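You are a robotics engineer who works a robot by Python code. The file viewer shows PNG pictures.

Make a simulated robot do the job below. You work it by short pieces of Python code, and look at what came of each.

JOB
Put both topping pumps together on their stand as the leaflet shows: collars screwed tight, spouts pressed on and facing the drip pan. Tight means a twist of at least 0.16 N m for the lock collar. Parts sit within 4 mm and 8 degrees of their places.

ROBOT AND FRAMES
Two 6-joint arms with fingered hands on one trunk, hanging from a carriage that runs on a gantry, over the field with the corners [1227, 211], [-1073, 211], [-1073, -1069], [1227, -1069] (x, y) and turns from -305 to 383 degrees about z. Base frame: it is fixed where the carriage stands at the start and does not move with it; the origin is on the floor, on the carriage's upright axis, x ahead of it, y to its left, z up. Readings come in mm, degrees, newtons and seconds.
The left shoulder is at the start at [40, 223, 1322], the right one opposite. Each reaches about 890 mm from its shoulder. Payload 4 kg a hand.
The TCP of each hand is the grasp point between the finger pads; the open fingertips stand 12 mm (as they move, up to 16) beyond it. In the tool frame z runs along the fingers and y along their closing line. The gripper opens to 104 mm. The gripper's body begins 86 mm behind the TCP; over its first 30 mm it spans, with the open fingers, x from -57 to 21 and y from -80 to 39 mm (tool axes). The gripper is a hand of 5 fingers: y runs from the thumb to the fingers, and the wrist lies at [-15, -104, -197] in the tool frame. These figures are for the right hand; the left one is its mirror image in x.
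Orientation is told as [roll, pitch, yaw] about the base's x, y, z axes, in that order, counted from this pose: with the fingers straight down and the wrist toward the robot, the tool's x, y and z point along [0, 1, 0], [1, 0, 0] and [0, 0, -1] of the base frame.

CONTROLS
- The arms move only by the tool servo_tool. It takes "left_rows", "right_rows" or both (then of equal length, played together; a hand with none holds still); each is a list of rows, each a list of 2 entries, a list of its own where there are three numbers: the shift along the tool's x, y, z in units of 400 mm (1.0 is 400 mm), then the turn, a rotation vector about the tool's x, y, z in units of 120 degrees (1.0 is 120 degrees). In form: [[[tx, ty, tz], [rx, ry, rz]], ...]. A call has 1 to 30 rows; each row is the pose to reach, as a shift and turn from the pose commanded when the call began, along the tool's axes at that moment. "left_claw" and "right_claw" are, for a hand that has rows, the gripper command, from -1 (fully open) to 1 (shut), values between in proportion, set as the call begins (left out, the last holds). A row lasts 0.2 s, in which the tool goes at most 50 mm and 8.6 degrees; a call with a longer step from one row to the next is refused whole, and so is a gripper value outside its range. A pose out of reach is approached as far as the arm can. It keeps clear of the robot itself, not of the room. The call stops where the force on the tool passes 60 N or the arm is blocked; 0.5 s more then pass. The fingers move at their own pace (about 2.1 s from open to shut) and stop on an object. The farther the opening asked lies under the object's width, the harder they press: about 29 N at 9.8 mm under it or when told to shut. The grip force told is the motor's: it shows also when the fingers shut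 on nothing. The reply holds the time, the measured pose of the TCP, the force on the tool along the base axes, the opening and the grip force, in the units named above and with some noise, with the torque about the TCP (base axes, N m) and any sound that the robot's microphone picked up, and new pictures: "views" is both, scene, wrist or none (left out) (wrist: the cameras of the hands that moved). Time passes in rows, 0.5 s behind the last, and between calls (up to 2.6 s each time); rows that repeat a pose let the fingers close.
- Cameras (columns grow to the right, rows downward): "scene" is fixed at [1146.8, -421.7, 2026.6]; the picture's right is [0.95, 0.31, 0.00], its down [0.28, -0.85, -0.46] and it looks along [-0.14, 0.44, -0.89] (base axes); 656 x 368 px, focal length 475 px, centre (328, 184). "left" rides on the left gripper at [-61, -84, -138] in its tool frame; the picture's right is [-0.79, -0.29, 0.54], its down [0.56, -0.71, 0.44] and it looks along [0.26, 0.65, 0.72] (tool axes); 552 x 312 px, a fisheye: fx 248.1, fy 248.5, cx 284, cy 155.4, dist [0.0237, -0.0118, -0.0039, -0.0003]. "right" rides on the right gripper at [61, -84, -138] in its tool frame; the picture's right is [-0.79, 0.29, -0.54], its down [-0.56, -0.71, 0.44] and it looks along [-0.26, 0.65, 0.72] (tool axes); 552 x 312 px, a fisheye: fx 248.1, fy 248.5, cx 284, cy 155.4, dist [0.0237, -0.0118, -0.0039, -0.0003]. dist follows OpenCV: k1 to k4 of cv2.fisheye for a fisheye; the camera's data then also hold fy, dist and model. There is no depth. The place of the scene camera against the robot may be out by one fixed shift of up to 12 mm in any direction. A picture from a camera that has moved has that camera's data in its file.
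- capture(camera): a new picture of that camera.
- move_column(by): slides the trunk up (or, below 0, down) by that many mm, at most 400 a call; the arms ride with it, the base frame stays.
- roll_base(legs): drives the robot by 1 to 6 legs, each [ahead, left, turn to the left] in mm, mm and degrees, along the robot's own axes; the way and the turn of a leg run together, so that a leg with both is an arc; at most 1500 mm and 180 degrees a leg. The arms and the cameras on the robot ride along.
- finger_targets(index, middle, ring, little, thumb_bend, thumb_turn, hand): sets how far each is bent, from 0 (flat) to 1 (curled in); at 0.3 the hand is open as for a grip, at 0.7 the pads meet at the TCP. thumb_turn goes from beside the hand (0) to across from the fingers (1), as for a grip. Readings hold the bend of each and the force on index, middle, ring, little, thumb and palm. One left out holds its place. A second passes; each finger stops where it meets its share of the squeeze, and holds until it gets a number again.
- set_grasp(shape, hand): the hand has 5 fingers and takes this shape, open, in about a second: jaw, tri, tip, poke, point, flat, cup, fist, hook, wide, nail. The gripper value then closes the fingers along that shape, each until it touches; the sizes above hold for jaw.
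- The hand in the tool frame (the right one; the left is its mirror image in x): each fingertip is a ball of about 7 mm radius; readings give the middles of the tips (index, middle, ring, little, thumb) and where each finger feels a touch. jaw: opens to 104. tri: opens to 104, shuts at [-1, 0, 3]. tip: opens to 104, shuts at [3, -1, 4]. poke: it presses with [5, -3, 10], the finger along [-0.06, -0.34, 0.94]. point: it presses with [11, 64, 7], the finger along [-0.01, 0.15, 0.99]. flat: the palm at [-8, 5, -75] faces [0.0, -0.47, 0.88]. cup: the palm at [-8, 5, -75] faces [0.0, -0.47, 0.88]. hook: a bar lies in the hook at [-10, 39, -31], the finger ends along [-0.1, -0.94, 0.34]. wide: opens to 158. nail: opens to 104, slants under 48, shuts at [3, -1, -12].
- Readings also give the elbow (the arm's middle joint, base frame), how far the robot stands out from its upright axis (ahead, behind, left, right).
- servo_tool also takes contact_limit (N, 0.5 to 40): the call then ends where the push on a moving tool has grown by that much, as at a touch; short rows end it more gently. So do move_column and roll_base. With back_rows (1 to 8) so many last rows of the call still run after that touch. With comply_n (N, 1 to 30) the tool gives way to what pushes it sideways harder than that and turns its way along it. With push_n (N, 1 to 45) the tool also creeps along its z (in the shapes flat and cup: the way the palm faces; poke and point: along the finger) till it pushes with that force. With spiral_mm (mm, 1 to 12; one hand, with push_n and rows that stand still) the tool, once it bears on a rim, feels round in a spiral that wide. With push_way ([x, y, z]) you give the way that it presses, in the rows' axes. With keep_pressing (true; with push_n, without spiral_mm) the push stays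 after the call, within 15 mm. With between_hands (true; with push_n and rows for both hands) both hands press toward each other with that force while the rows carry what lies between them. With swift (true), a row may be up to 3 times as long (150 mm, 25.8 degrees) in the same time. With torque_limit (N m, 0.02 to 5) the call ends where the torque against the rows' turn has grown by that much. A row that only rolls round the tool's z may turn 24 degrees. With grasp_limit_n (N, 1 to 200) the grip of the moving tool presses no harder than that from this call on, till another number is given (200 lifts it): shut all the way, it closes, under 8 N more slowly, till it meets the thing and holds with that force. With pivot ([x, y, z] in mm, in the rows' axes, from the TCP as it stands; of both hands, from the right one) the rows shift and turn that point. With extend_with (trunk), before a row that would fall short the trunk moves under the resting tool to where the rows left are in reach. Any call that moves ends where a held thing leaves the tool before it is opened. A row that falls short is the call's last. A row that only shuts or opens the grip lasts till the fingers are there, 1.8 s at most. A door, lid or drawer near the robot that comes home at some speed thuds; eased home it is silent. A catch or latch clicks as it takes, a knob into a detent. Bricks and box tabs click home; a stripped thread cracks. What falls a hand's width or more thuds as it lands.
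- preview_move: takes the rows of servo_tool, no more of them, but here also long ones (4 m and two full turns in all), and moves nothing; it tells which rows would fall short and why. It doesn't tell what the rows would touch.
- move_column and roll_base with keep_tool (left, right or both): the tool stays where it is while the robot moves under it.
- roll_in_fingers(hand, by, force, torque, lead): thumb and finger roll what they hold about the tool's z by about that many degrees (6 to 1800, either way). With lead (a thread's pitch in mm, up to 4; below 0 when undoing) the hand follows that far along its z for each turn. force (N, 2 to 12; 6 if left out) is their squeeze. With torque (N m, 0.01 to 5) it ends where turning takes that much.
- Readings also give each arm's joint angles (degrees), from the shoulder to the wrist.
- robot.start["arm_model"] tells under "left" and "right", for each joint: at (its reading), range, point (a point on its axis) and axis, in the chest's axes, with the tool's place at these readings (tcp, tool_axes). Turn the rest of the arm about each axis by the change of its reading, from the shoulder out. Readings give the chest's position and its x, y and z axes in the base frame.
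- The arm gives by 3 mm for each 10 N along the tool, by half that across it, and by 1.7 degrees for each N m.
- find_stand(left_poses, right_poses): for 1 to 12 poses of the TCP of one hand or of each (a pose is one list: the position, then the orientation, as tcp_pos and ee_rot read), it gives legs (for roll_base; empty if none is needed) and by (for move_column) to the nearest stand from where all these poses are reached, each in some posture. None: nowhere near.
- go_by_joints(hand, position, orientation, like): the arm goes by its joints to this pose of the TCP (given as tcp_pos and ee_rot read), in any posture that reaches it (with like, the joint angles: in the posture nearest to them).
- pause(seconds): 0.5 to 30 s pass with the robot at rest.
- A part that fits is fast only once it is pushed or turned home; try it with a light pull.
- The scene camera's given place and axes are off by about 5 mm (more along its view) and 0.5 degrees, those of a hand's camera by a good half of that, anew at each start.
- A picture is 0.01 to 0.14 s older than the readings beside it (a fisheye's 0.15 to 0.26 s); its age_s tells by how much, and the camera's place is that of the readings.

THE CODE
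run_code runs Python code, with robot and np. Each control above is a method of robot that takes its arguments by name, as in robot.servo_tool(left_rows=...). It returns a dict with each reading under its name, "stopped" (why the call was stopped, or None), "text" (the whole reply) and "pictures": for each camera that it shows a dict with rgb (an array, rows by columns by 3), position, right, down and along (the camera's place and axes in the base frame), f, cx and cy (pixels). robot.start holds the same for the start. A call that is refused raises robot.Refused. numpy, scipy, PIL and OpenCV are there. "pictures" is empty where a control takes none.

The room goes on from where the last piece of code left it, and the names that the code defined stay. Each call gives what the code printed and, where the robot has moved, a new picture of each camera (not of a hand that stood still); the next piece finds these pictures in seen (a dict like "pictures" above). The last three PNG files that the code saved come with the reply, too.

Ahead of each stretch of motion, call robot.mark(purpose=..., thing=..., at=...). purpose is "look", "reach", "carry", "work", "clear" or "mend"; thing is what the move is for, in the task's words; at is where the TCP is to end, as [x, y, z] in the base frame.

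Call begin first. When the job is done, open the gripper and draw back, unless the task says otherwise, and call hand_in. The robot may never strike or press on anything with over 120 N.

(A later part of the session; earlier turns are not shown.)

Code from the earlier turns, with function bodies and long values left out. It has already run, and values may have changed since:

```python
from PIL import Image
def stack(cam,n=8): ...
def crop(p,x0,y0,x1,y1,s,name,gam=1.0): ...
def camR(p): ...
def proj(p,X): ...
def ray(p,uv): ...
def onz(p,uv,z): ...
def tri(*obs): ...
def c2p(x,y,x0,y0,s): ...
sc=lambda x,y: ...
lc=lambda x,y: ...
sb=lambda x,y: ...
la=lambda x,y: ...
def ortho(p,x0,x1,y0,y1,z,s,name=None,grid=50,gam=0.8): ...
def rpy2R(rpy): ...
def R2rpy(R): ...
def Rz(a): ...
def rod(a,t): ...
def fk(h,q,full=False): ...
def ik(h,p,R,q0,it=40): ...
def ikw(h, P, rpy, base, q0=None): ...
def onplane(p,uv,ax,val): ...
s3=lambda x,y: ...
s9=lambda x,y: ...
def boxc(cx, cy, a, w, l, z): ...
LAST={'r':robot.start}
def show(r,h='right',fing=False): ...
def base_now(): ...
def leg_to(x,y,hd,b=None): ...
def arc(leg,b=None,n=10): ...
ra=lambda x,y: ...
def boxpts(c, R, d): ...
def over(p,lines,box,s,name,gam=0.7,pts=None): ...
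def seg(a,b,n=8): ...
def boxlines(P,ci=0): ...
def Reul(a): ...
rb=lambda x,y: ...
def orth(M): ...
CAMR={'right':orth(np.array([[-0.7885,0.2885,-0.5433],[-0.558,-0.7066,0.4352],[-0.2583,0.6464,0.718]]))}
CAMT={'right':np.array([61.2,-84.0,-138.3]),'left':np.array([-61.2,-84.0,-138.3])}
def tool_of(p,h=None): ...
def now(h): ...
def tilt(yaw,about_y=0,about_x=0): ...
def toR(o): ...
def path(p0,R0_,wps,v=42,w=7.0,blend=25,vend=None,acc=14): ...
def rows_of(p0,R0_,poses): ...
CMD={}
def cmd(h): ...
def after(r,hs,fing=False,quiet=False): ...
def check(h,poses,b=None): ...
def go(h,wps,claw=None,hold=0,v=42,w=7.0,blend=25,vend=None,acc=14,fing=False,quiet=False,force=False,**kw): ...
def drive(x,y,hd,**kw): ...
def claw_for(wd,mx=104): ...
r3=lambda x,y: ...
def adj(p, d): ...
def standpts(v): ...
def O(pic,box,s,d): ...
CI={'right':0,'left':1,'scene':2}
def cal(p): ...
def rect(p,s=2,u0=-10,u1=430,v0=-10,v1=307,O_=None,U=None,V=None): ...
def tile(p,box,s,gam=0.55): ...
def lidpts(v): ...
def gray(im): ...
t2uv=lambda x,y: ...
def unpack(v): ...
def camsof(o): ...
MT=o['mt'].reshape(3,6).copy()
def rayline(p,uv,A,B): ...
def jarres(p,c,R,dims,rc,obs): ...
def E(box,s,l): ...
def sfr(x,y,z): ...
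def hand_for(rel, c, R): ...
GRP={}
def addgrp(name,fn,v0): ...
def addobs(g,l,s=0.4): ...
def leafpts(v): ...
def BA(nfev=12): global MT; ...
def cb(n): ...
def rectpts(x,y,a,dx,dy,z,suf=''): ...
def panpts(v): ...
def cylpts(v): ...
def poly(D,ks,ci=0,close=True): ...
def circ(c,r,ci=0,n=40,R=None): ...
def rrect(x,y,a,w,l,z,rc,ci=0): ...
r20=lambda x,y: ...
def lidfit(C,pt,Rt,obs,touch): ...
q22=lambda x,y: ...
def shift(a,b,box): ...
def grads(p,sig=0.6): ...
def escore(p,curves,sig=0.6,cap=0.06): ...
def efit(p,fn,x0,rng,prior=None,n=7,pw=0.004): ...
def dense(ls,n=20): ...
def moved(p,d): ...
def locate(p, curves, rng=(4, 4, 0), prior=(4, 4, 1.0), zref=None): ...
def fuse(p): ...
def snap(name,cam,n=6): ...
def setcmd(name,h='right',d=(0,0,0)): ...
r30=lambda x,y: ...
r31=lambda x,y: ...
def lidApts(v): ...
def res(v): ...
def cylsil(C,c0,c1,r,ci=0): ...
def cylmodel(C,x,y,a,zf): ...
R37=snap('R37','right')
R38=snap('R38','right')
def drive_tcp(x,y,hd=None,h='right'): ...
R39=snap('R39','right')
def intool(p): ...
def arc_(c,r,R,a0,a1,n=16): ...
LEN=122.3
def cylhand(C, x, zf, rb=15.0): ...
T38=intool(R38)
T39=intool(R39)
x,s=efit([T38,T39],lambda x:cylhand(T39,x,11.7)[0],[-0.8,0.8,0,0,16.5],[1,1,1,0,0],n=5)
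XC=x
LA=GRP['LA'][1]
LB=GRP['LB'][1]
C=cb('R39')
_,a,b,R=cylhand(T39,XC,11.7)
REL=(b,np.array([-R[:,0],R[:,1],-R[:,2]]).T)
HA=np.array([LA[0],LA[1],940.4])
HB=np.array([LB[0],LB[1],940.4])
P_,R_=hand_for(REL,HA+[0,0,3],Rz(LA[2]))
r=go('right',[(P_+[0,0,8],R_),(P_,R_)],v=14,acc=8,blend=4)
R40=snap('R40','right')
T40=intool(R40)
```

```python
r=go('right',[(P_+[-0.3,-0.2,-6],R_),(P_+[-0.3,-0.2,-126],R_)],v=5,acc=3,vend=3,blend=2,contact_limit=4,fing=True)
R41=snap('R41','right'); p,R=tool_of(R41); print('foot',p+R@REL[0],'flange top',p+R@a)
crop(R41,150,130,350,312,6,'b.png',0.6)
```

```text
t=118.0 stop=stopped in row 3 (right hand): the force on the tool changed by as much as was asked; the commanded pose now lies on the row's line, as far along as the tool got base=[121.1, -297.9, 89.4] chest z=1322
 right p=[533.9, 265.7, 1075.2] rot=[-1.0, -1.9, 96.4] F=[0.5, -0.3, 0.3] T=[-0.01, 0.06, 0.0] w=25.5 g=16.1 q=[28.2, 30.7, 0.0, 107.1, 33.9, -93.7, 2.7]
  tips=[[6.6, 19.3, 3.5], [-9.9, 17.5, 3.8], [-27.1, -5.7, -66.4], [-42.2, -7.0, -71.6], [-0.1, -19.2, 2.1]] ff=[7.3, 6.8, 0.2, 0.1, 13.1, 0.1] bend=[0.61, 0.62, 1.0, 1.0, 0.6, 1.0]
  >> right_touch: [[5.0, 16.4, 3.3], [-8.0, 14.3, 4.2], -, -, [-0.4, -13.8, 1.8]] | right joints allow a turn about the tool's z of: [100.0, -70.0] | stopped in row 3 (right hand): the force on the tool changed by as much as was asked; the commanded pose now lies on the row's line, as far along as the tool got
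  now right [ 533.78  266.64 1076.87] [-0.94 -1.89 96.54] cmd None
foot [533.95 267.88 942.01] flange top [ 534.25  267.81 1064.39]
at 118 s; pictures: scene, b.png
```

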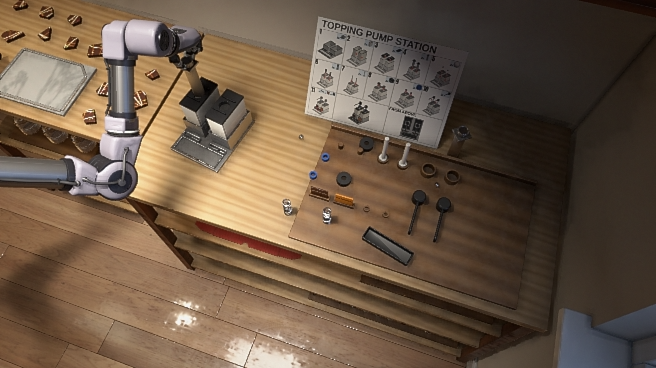

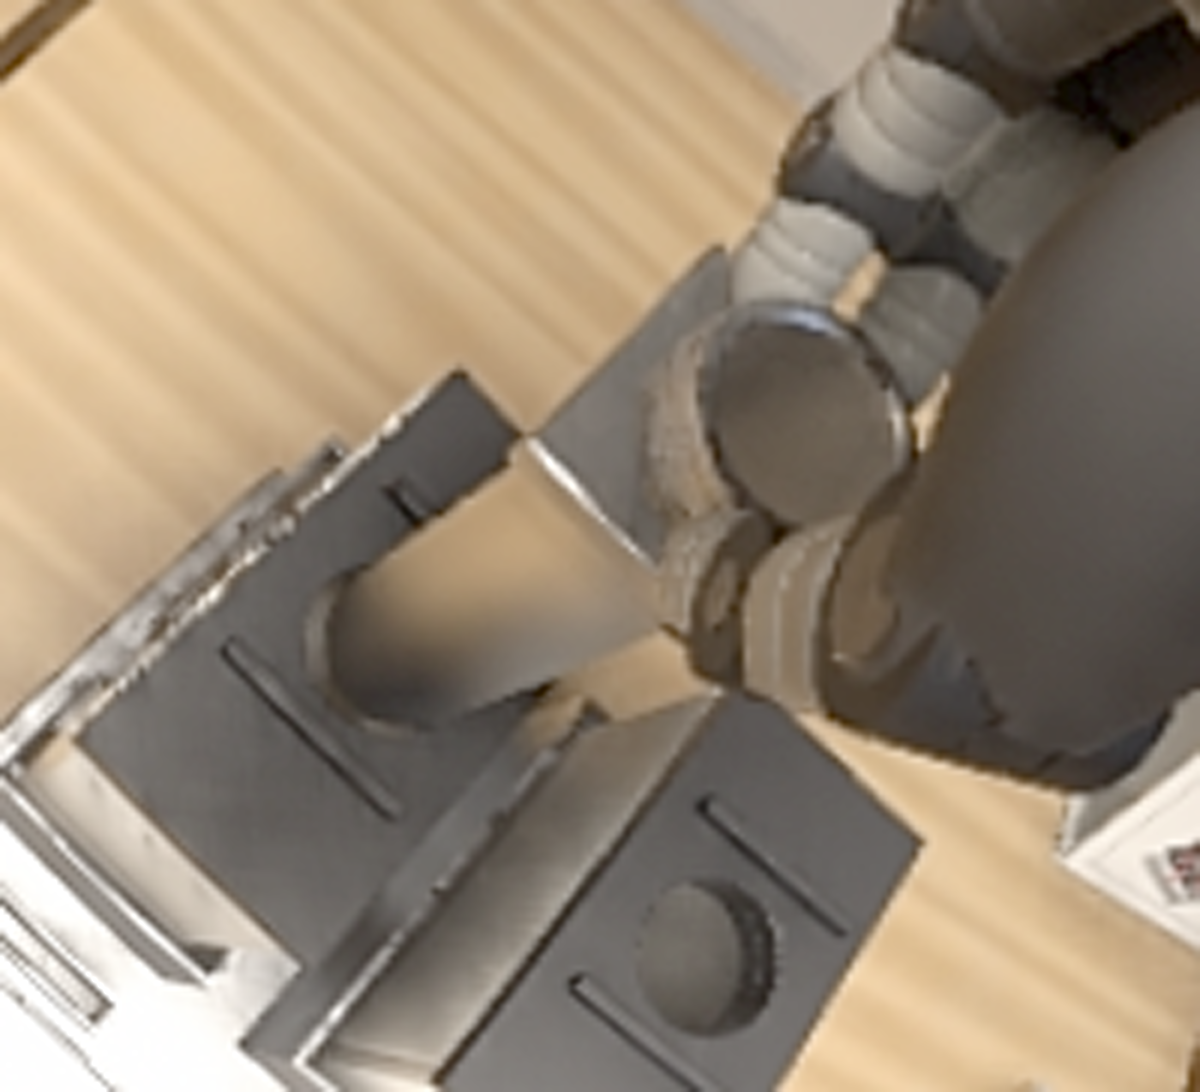

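```python
crop(R41,190,210,250,265,20,'b.png',0.55)
C=cal(R41); I3=np.eye(3)
az=np.degrees(np.arctan2(C['position'][1]-HA[1],C['position'][0]-HA[0])); print(az)
xb,s=efit(C,lambda x:[arc_([x[0],x[1],940.4],x[2],I3,0,360,40)],[*HB[:2],16],[2,2,0.8]); print('hole B',xb,s)
ortho(C,505,565,238,298,940.4,16,'a.png',grid=5,gam=0.55);
```

```text
-118.13225176394596
hole B [621.77 249.92  16.11] 0.42044637242373695
at 118 s; pictures: b.png, a.png
```

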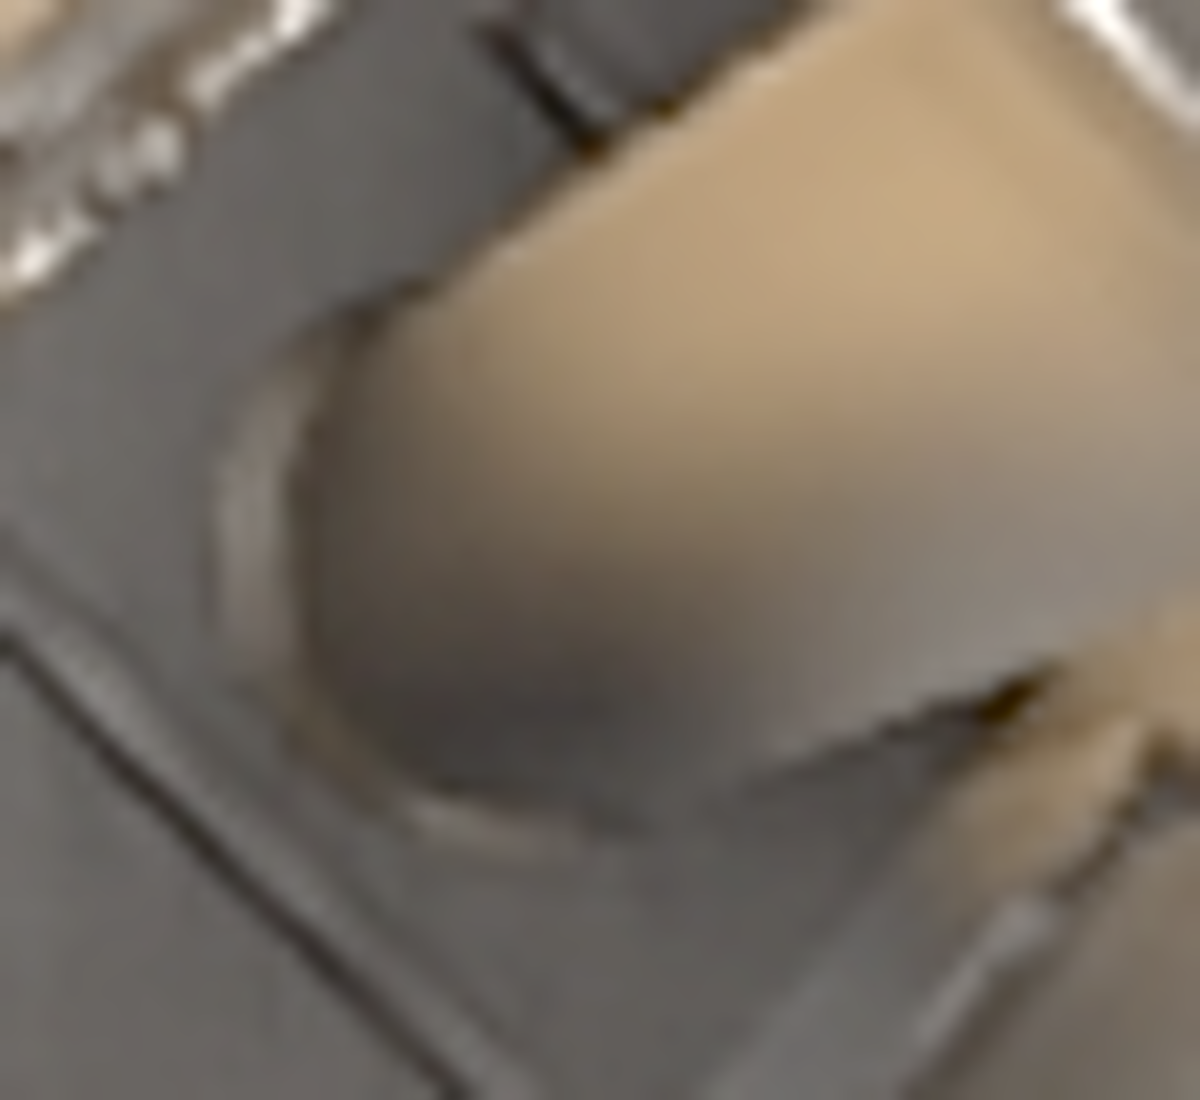

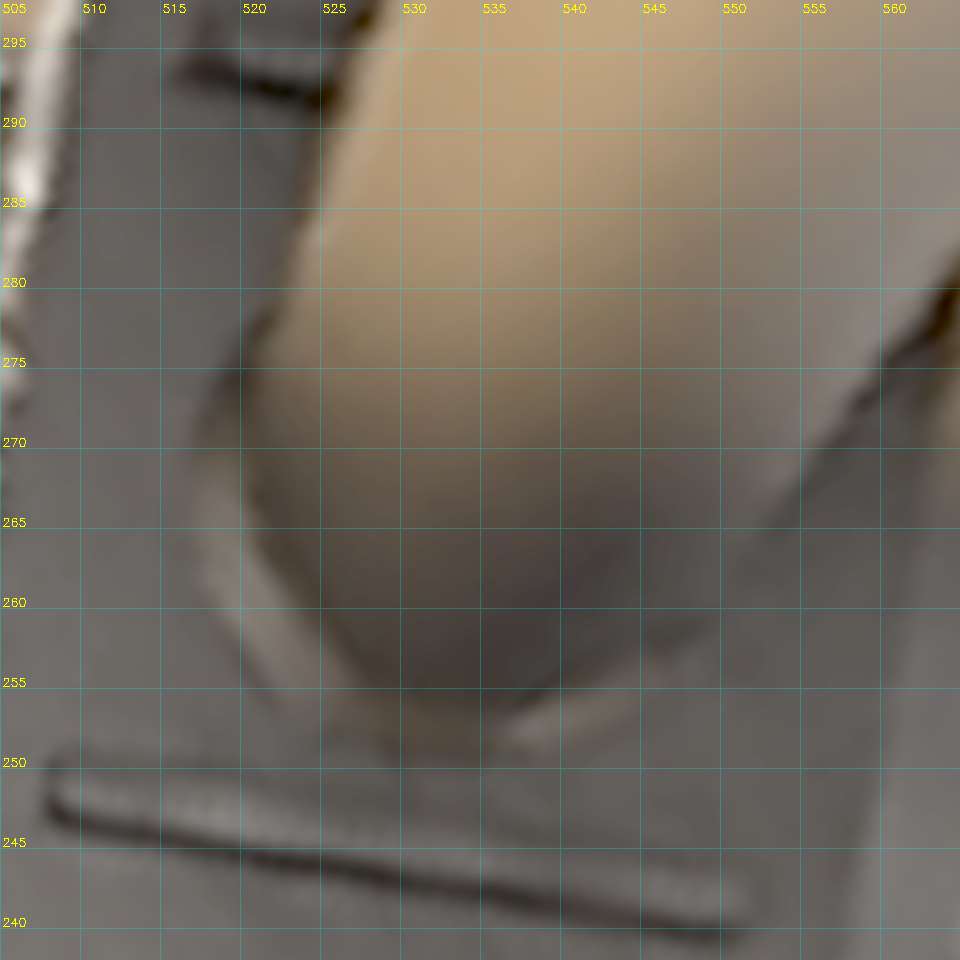

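```python
p,R=tool_of(R41); CMD['right']=(p,R); d=np.array([-1.6,-1.6,0])
r=go('right',[(p+d+[0,0,0.8],None),(p+d+[0,0,-125],None)],v=5,acc=2,vend=3,blend=0.3,contact_limit=4,fing=True)
R42=snap('R42','right'); p,R=tool_of(R42); print('foot',p+R@REL[0],'flange top',p+R@a)
crop(R42,150,130,350,312,6,'b.png',0.6)
```

```text
t=119.2 stop=stopped in row 4 (right hand): the force on the tool changed by as much as was asked; the commanded pose now lies on the row's line, as far along as the tool got base=[121.1, -297.9, 89.4] chest z=1322
 right p=[533.7, 264.1, 1074.9] rot=[-1.0, -2.0, 96.4] F=[-0.6, 0.3, 1.4] T=[0.04, 0.0, 0.02] w=25.5 g=16.0 q=[27.8, 30.8, 0.0, 107.7, 33.9, -93.7, 3.0]
  tips=[[7.3, 19.4, 3.6], [-9.9, 17.5, 3.8], [-27.1, -5.7, -66.4], [-42.2, -7.0, -71.6], [-0.1, -19.2, 2.1]] ff=[7.6, 6.8, 0.0, 0.0, 12.9, 0.0] bend=[0.61, 0.62, 1.0, 1.0, 0.6, 1.0]
  >> right_touch: [[5.1, 15.1, 2.6], [-8.0, 14.6, 2.8], -, -, [-0.2, -14.5, 2.3]] | right joints allow a turn about the tool's z of: [100.0, -70.0] | stopped in row 4 (right hand): the force on the tool changed by as much as was asked; the commanded pose now lies on the row's line, as far along as the tool got
  now right [ 534.26  264.44 1075.35] [-0.91 -2.03 96.41] cmd None
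foot [534.02 266.25 941.1 ] flange top [ 534.39  265.94 1063.48]
at 119 s; pictures: scene, b.png
```

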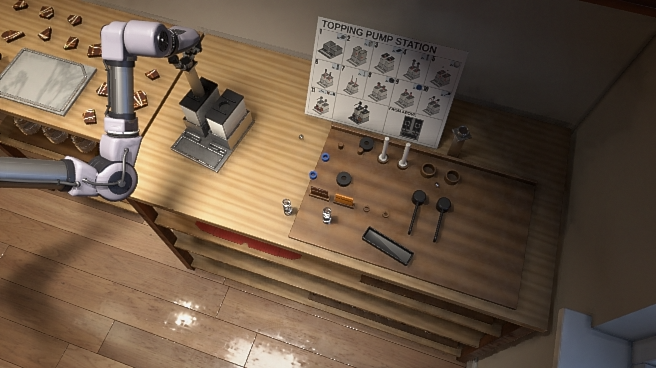

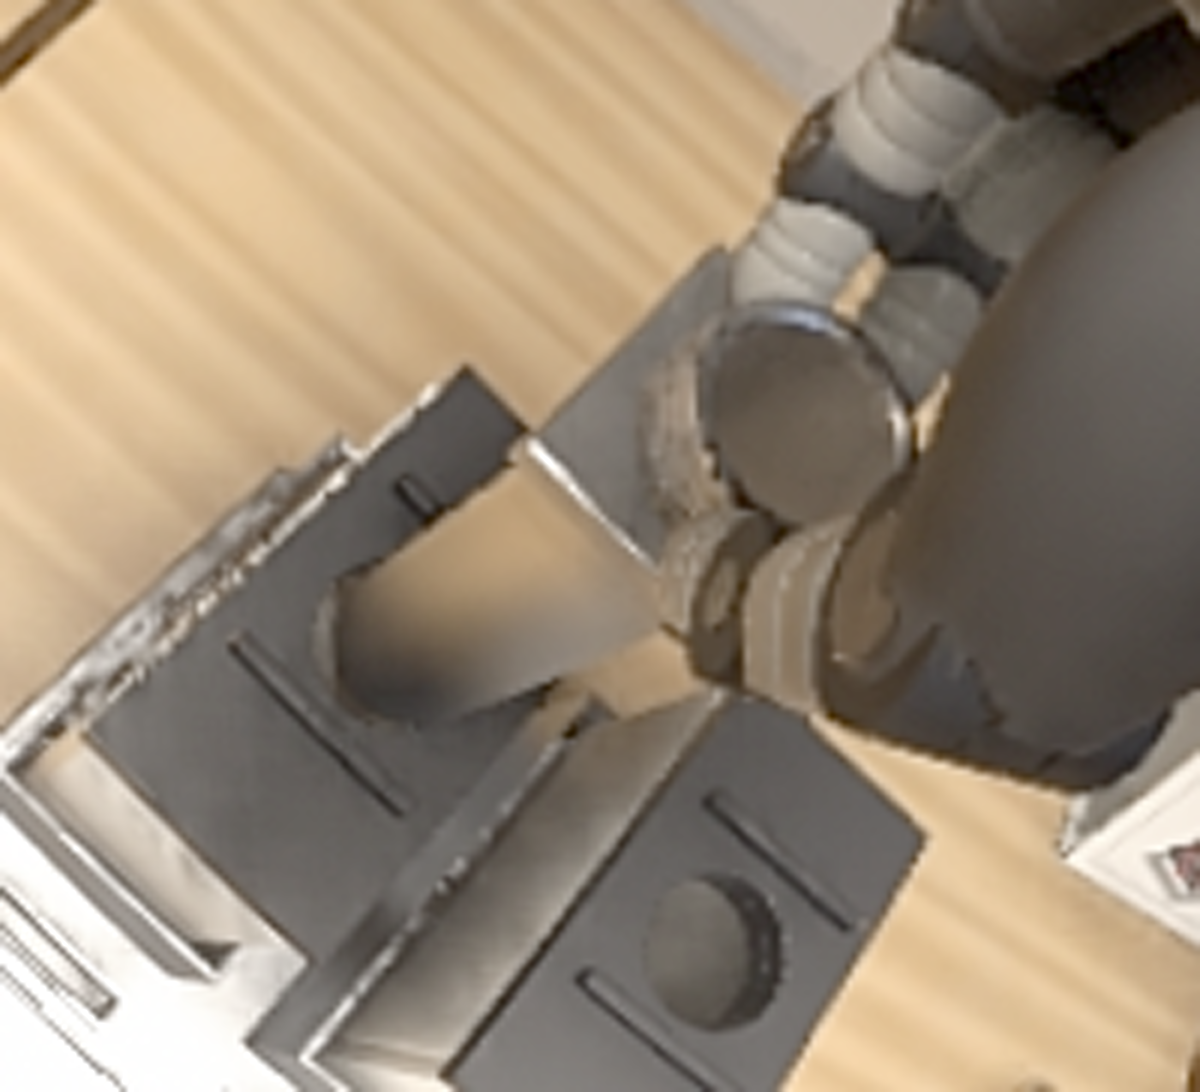

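```python
p,R=tool_of(R42); CMD['right']=(p,R)
r=go('right',[(p+[0,0,3.0],None)],v=4,acc=4,vend=4)
R43=snap('R43','right')
A=ortho(cal(R42),510,560,243,293,940.4,14,None,grid=5,gam=0.55); B=ortho(cal(R43),510,560,243,293,940.4,14,None,grid=5,gam=0.55)
Image.fromarray(np.hstack([A,B])).save('a.png')
T43=intool(R43); x,s=efit(T43,lambda x:cylhand(T43,[XC[0],XC[1],x[0],x[1],XC[4]],11.7)[0][3:],XC[2:4],[2,2]); print(x,s,XC)
over(T43,cylhand(T43,[XC[0],XC[1],x[0],x[1],XC[4]],11.7)[0],(190,210,250,265),16,'b.png',0.55);
```

```text
t=119.9 stop=None base=[121.1, -297.9, 89.4] chest z=1322
 right p=[533.7, 263.7, 1078.0] rot=[-1.0, -1.9, 96.4] F=[0.0, 0.4, -1.5] T=[0.0, -0.01, -0.01] w=24.5 g=16.0 q=[28.1, 30.8, 0.0, 107.8, 34.0, -94.1, 3.1]
  >> right_touch: [[4.9, 14.9, 3.1], [-8.0, 14.0, 3.3], -, -, [0.0, -13.5, 3.1]] | right joints allow a turn about the tool's z of: [100.0, -70.0]
  now right [ 534.43  262.51 1077.79] [-0.98 -1.94 96.37] cmd [ 533.98  264.27 1078.12]
[ 0.87 -3.2 ] 0.42334959097422953 [-0.4   1.2   1.97 -2.75 16.42]
at 120 s; pictures: scene, a.png, b.png
```

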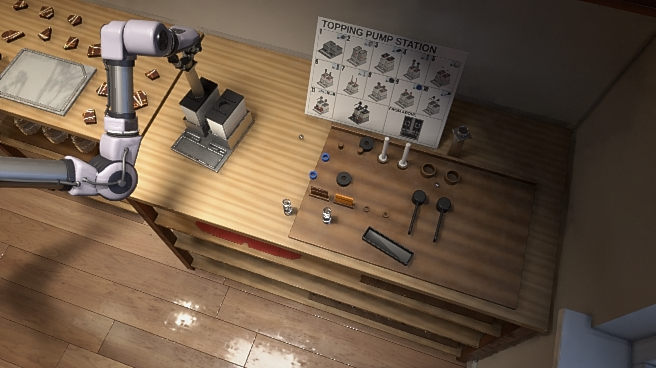

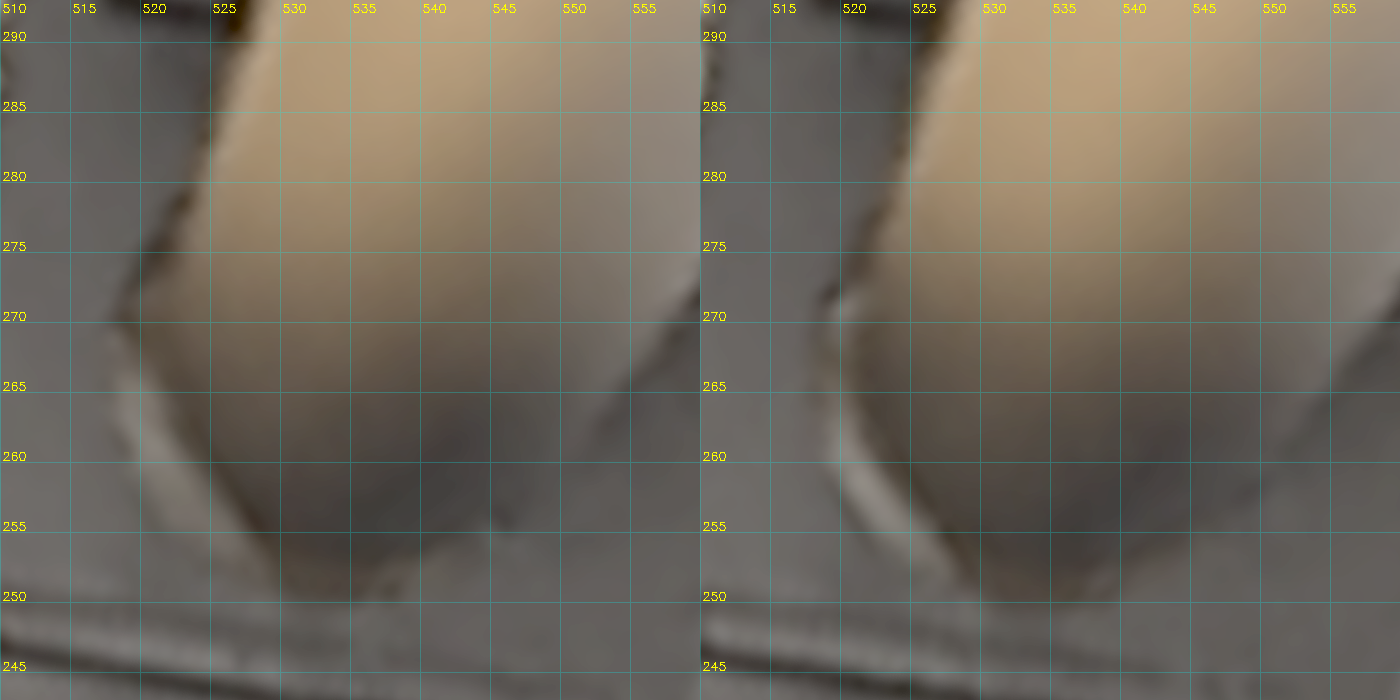

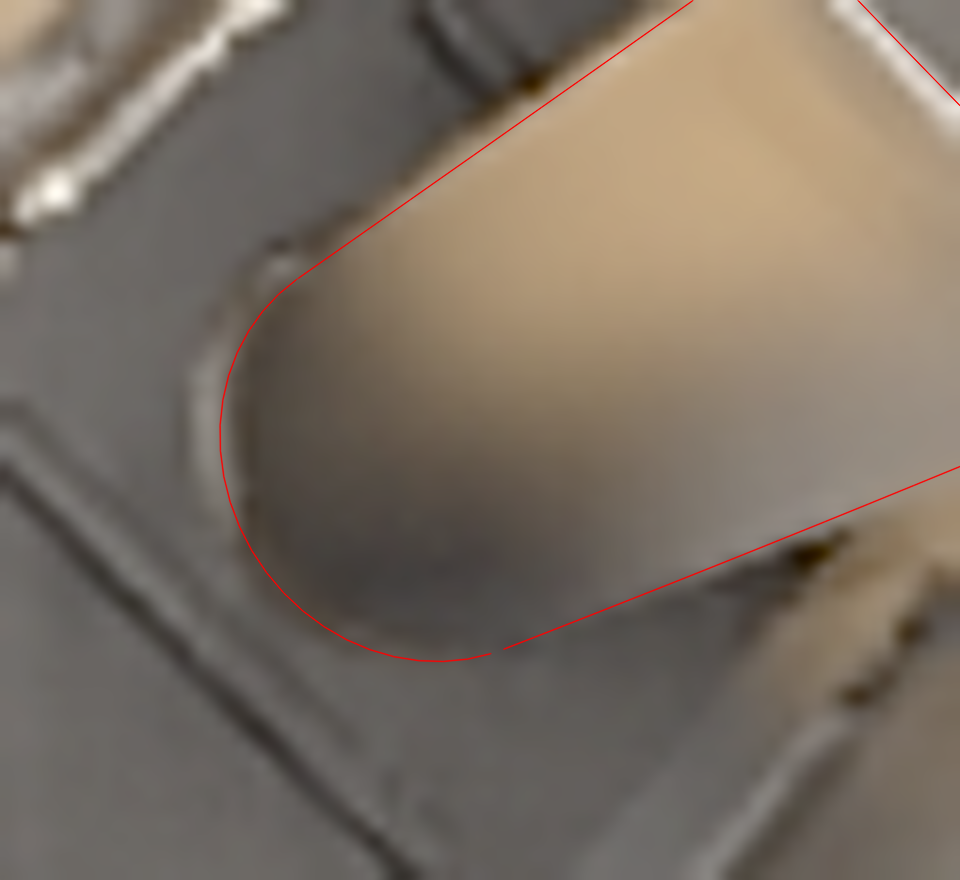

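```python
crop(R43,150,185,310,312,8,'b.png',0.55)
p,R=tool_of(R43); print('foot',p+R@[x[0],x[1],134],p)
C=cal(R43); xb,s=efit(C,lambda x:[arc_([x[0],x[1],940.4],16.1,I3,0,360,40)],[*HB[:2]],[2,2]); print('hole B',xb,s,'-> hole A',xb+HA[:2]-HB[:2])
over(C,circ([*(xb+HA[:2]-HB[:2]),940.4],16.1,1)+circ([*xb,940.4],16.1,1)+poly(rectpts(*(xb+HA[:2]-HB[:2]),LA[2],57.3,109.6,940.4),['FL','FR','BR','BL']),(150,185,310,312),8,'a.png',0.55);
```

```text
foot [535.35 264.55 943.87] [ 534.06  263.1  1077.89]
hole B [623.53 249.42] 0.4160530134285441 -> hole A [535.61 265.57]
at 120 s; pictures: b.png, a.png
```

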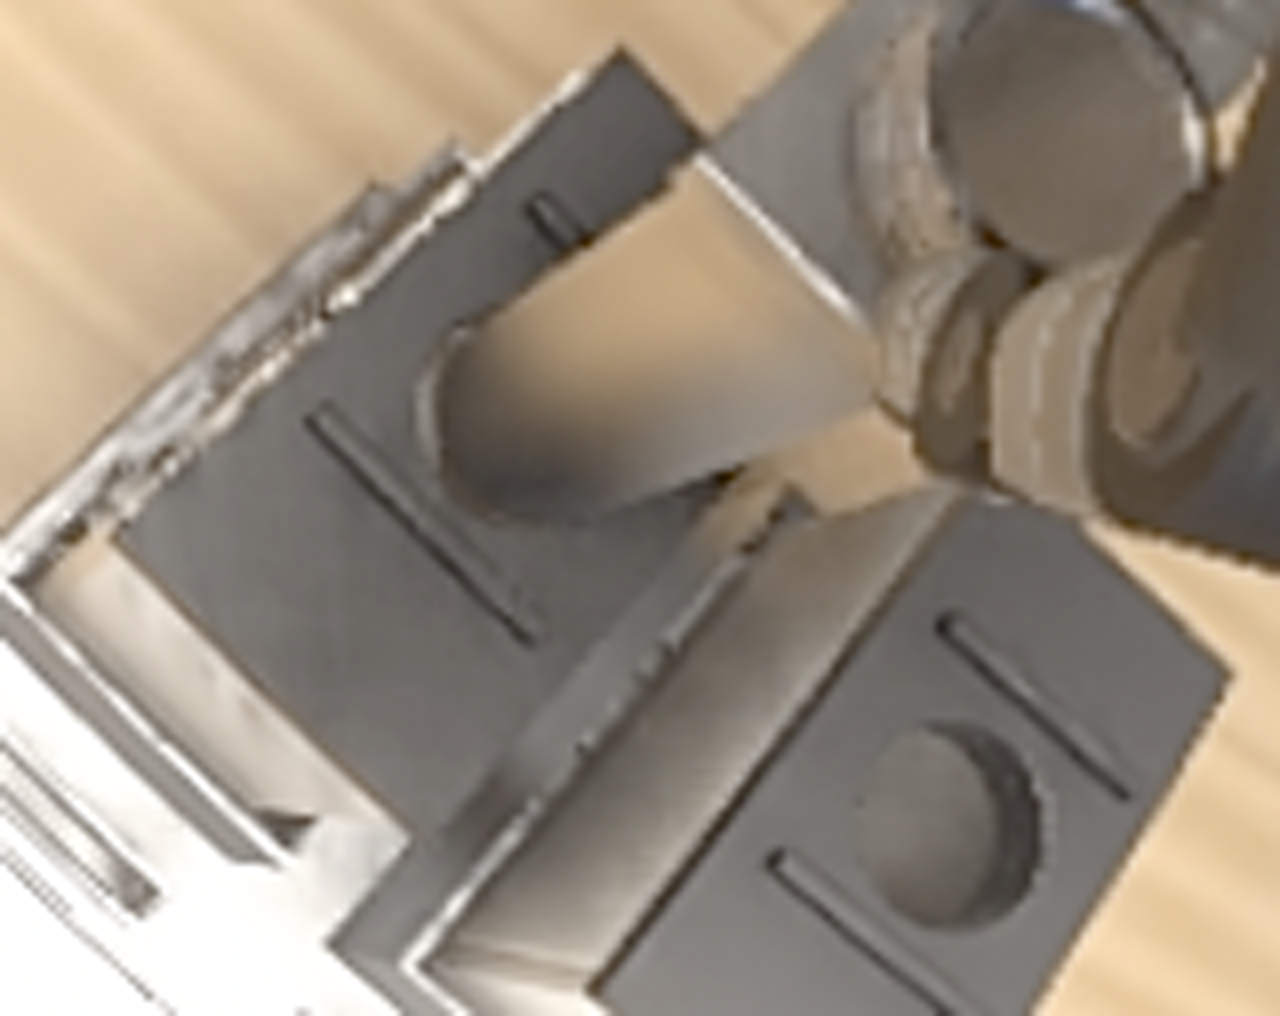

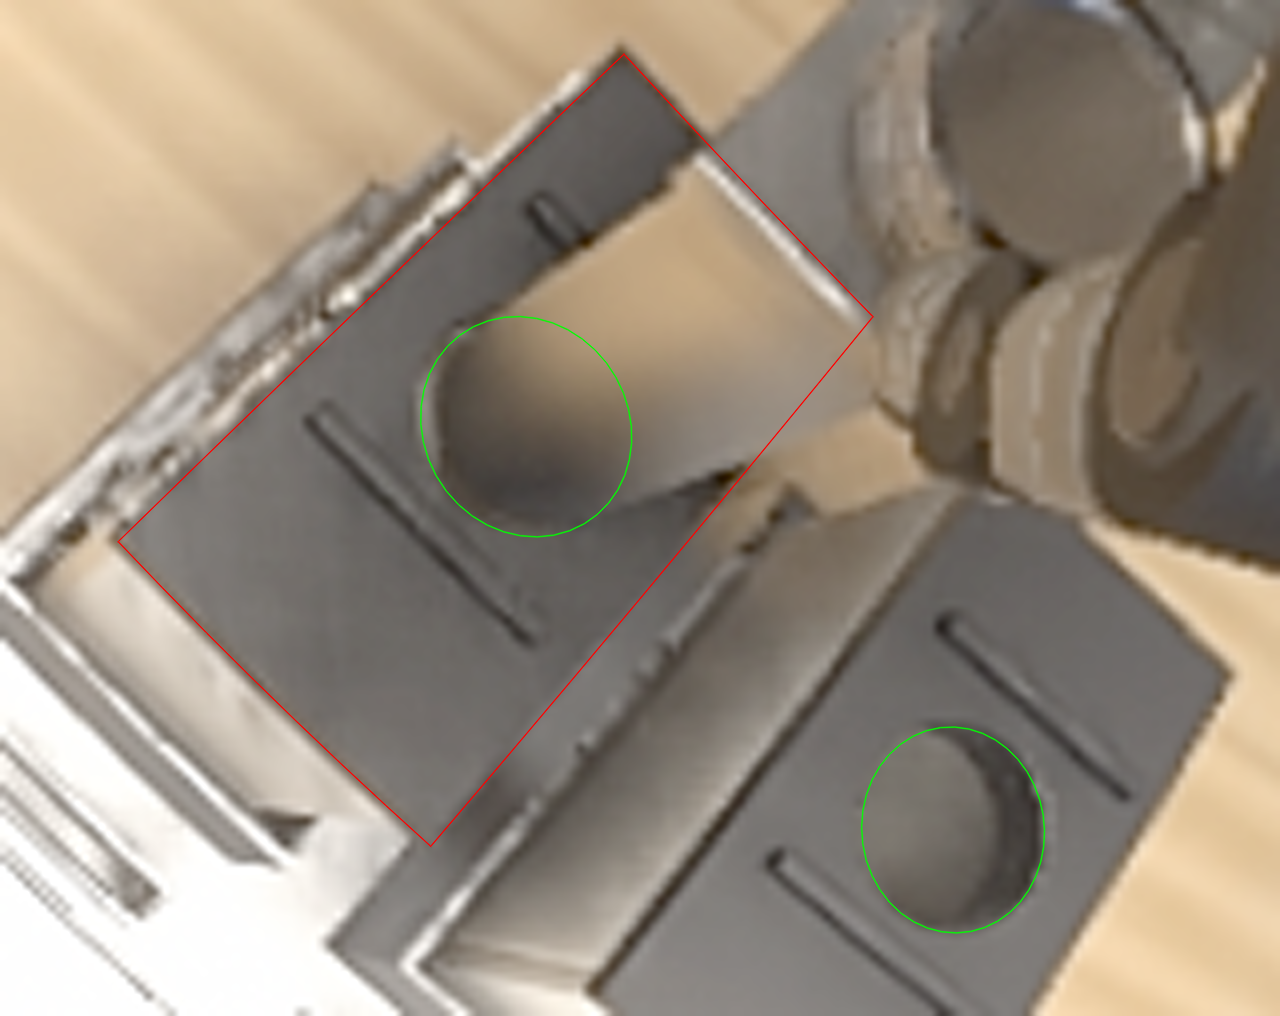

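```python
p,R=cmd('right'); d=np.array([-0.6,0.7,0])
r=go('right',[(p+d,None),(p+d+[0,0,-128],None)],v=5,acc=1.2,vend=3,blend=0.1,contact_limit=4,fing=True)
R44=snap('R44','right'); p,R=tool_of(R44); print('foot',p+R@REL[0],'flange top',p+R@a)
crop(R44,150,130,350,312,6,'b.png',0.6)
```

```text
t=121.3 stop=stopped in row 4 (right hand): the force on the tool changed by as much as was asked; the commanded pose now lies on the row's line, as far along as the tool got base=[121.1, -297.9, 89.4] chest z=1322
 right p=[532.8, 264.8, 1076.5] rot=[-1.0, -1.9, 96.4] F=[0.2, -1.0, 0.5] T=[0.05, -0.02, 0.01] w=24.6 g=16.1 q=[28.0, 30.5, 0.0, 107.7, 33.7, -93.9, 3.0]
  tips=[[7.3, 19.4, 3.6], [-9.9, 17.5, 3.8], [-27.1, -5.7, -66.4], [-42.2, -7.0, -71.6], [0.7, -18.6, 2.1]] ff=[8.1, 6.0, 0.0, 0.0, 12.8, 0.1] bend=[0.62, 0.62, 1.0, 1.0, 0.6, 1.0]
  >> right_touch: [[5.1, 15.6, 3.1], [-8.4, 13.7, 4.2], -, -, [0.2, -14.8, 3.1]] | right joints allow a turn about the tool's z of: [100.0, -70.0] | stopped in row 4 (right hand): the force on the tool changed by as much as was asked; the commanded pose now lies on the row's line, as far along as the tool got
  now right [ 532.45  264.3  1075.92] [-0.92 -2.   96.33] cmd None
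foot [532.7  266.39 942.18] flange top [ 533.04  266.2  1064.57]
at 121 s; pictures: scene, b.png
```

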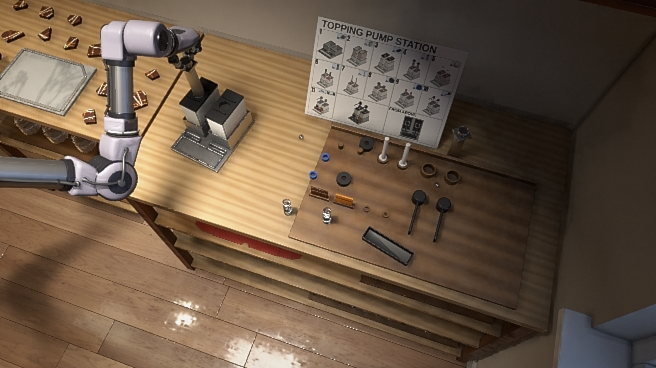

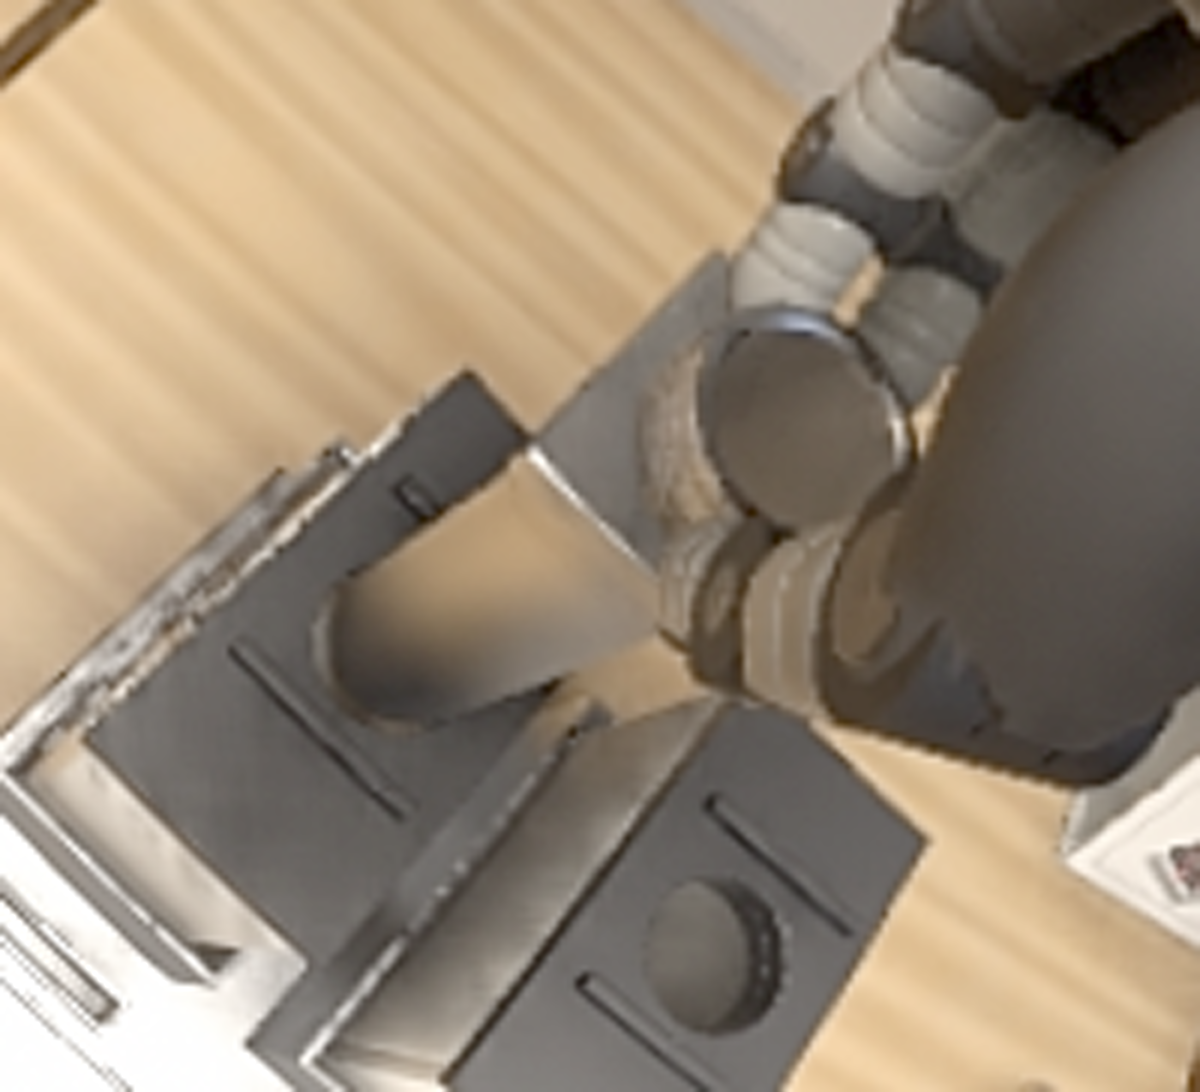

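```python
R44=snap('R44','right',16)
C=cal(R44); xb,s=efit(C,lambda x:[arc_([x[0],x[1],940.4],16.1,I3,0,360,40)],[*HB[:2]],[2,2]); print('hole B',xb,s,'-> hole A',xb+HA[:2]-HB[:2])
A=ortho(C,510,560,243,293,940.4,16,None,grid=5,gam=1.0).astype(float); A=np.clip((A-25)*2.4,0,255).astype(np.uint8)
B=ortho(C,598,648,227,277,940.4,16,None,grid=5,gam=1.0).astype(float); B=np.clip((B-25)*2.4,0,255).astype(np.uint8)
Image.fromarray(np.hstack([A,B])).save('a.png')
for nm in ('R30','R31','R33','R34','R24'):
    x,s=efit(cb(nm),lambda x:[arc_([x[0],x[1],940.5],x[2],I3,0,360,60)],[*HA[:2],16],[1,1,0.8]); print(nm,x,s)
ortho(cb('R31'),510,560,243,293,940.5,16,'b.png',grid=5,gam=0.7);
```

```text
hole B [621.61 249.37] 0.43086363826755747 -> hole A [533.7  265.53]
R30 [534.52 267.32  16.24] 0.4822394534772679
R31 [534.09 266.96  16.39] 0.48254916555891986
R33 [533.97 266.74  16.42] 0.5008892872727974
R34 [534.12 267.49  16.43] 0.5093291832706216
R24 [534.07 266.98  16.38] 0.48130700494547085
at 121 s; pictures: a.png, b.png
```

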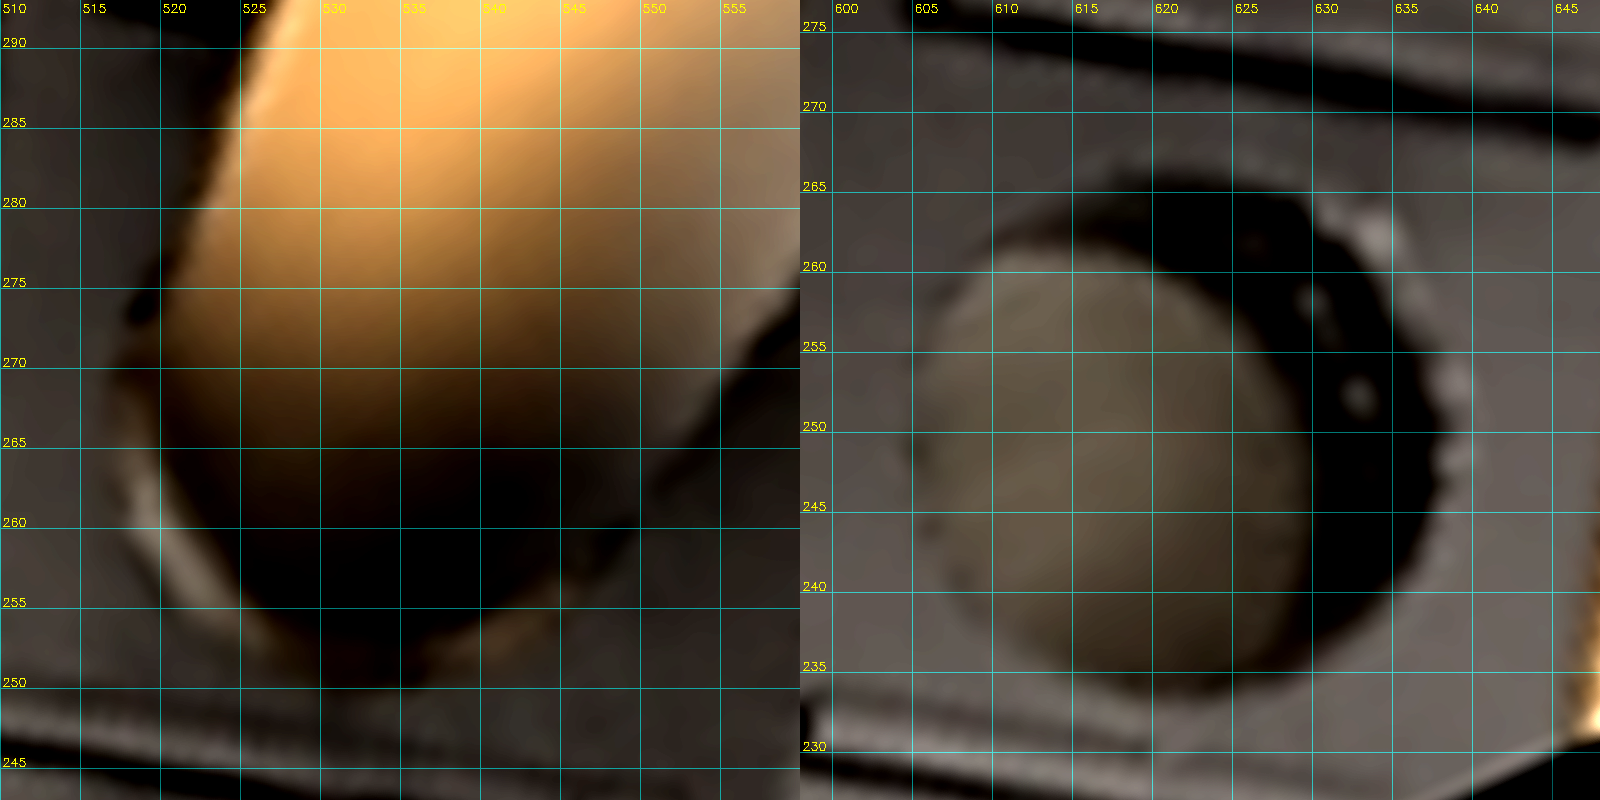

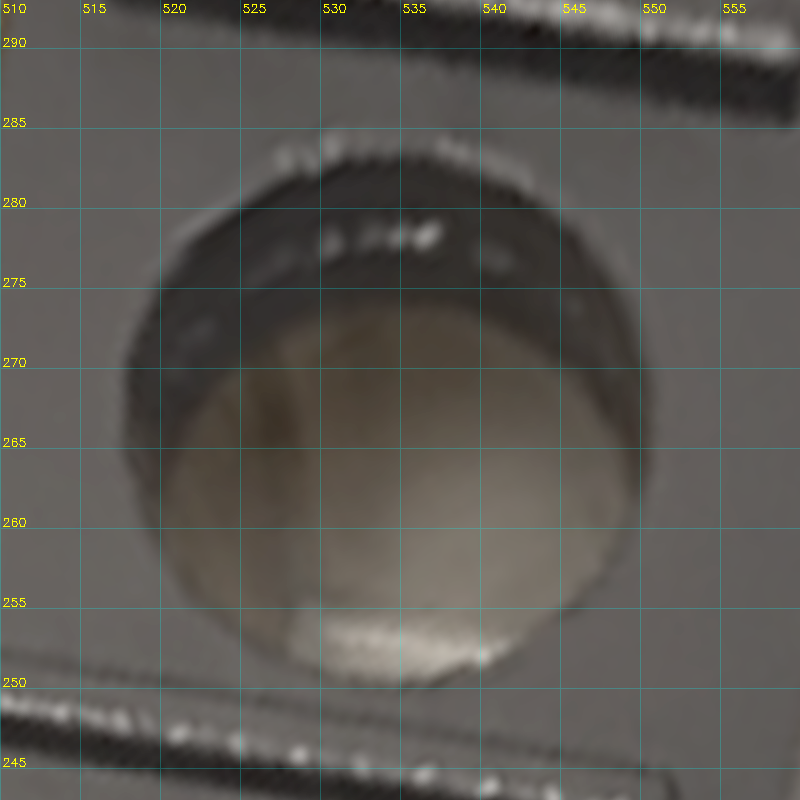

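```python
p,R=tool_of(R44); CMD['right']=(p,R); d=np.array([-0.6,-1.5,0])
r=go('right',[(p+[0,0,2.2],None),(p+d+[0,0,2.2],None),(p+d+[0,0,-126],None)],v=5,acc=0.8,vend=3,blend=0.1,contact_limit=4,fing=True)
R45=snap('R45','right'); p,R=tool_of(R45); print('foot',p+R@REL[0],'flange top',p+R@a)
crop(R45,150,130,350,312,6,'b.png',0.6)
```

```text
t=123.0 stop=stopped in row 6 (right hand): the force on the tool changed by as much as was asked; the commanded pose now lies on the row's line, as far along as the tool got base=[121.1, -297.9, 89.4] chest z=1322
 right p=[532.8, 263.6, 1075.4] rot=[-1.0, -1.9, 96.4] F=[0.7, 0.1, 0.3] T=[0.03, -0.02, 0.0] w=24.7 g=15.7 q=[27.8, 30.8, 0.0, 107.9, 33.9, -93.9, 3.1]
  tips=[[7.3, 19.4, 3.6], [-9.9, 17.5, 3.8], [-27.1, -5.7, -66.4], [-42.2, -7.0, -71.6], [0.7, -18.6, 2.1]] ff=[8.0, 6.0, 0.1, 0.0, 13.0, 0.0] bend=[0.62, 0.61, 1.0, 1.0, 0.6, 1.0]
  >> right_touch: [[5.4, 15.5, 3.6], [-8.4, 14.1, 4.3], -, -, [0.6, -13.8, 2.3]] | right joints allow a turn about the tool's z of: [100.0, -70.0] | stopped in row 6 (right hand): the force on the tool changed by as much as was asked; the commanded pose now lies on the row's line, as far along as the tool got
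  now right [ 532.72  264.02 1075.35] [-0.89 -1.91 96.37] cmd None
foot [532.81 265.54 941.34] flange top [ 533.17  265.46 1063.73]
at 123 s; pictures: scene, b.png
```

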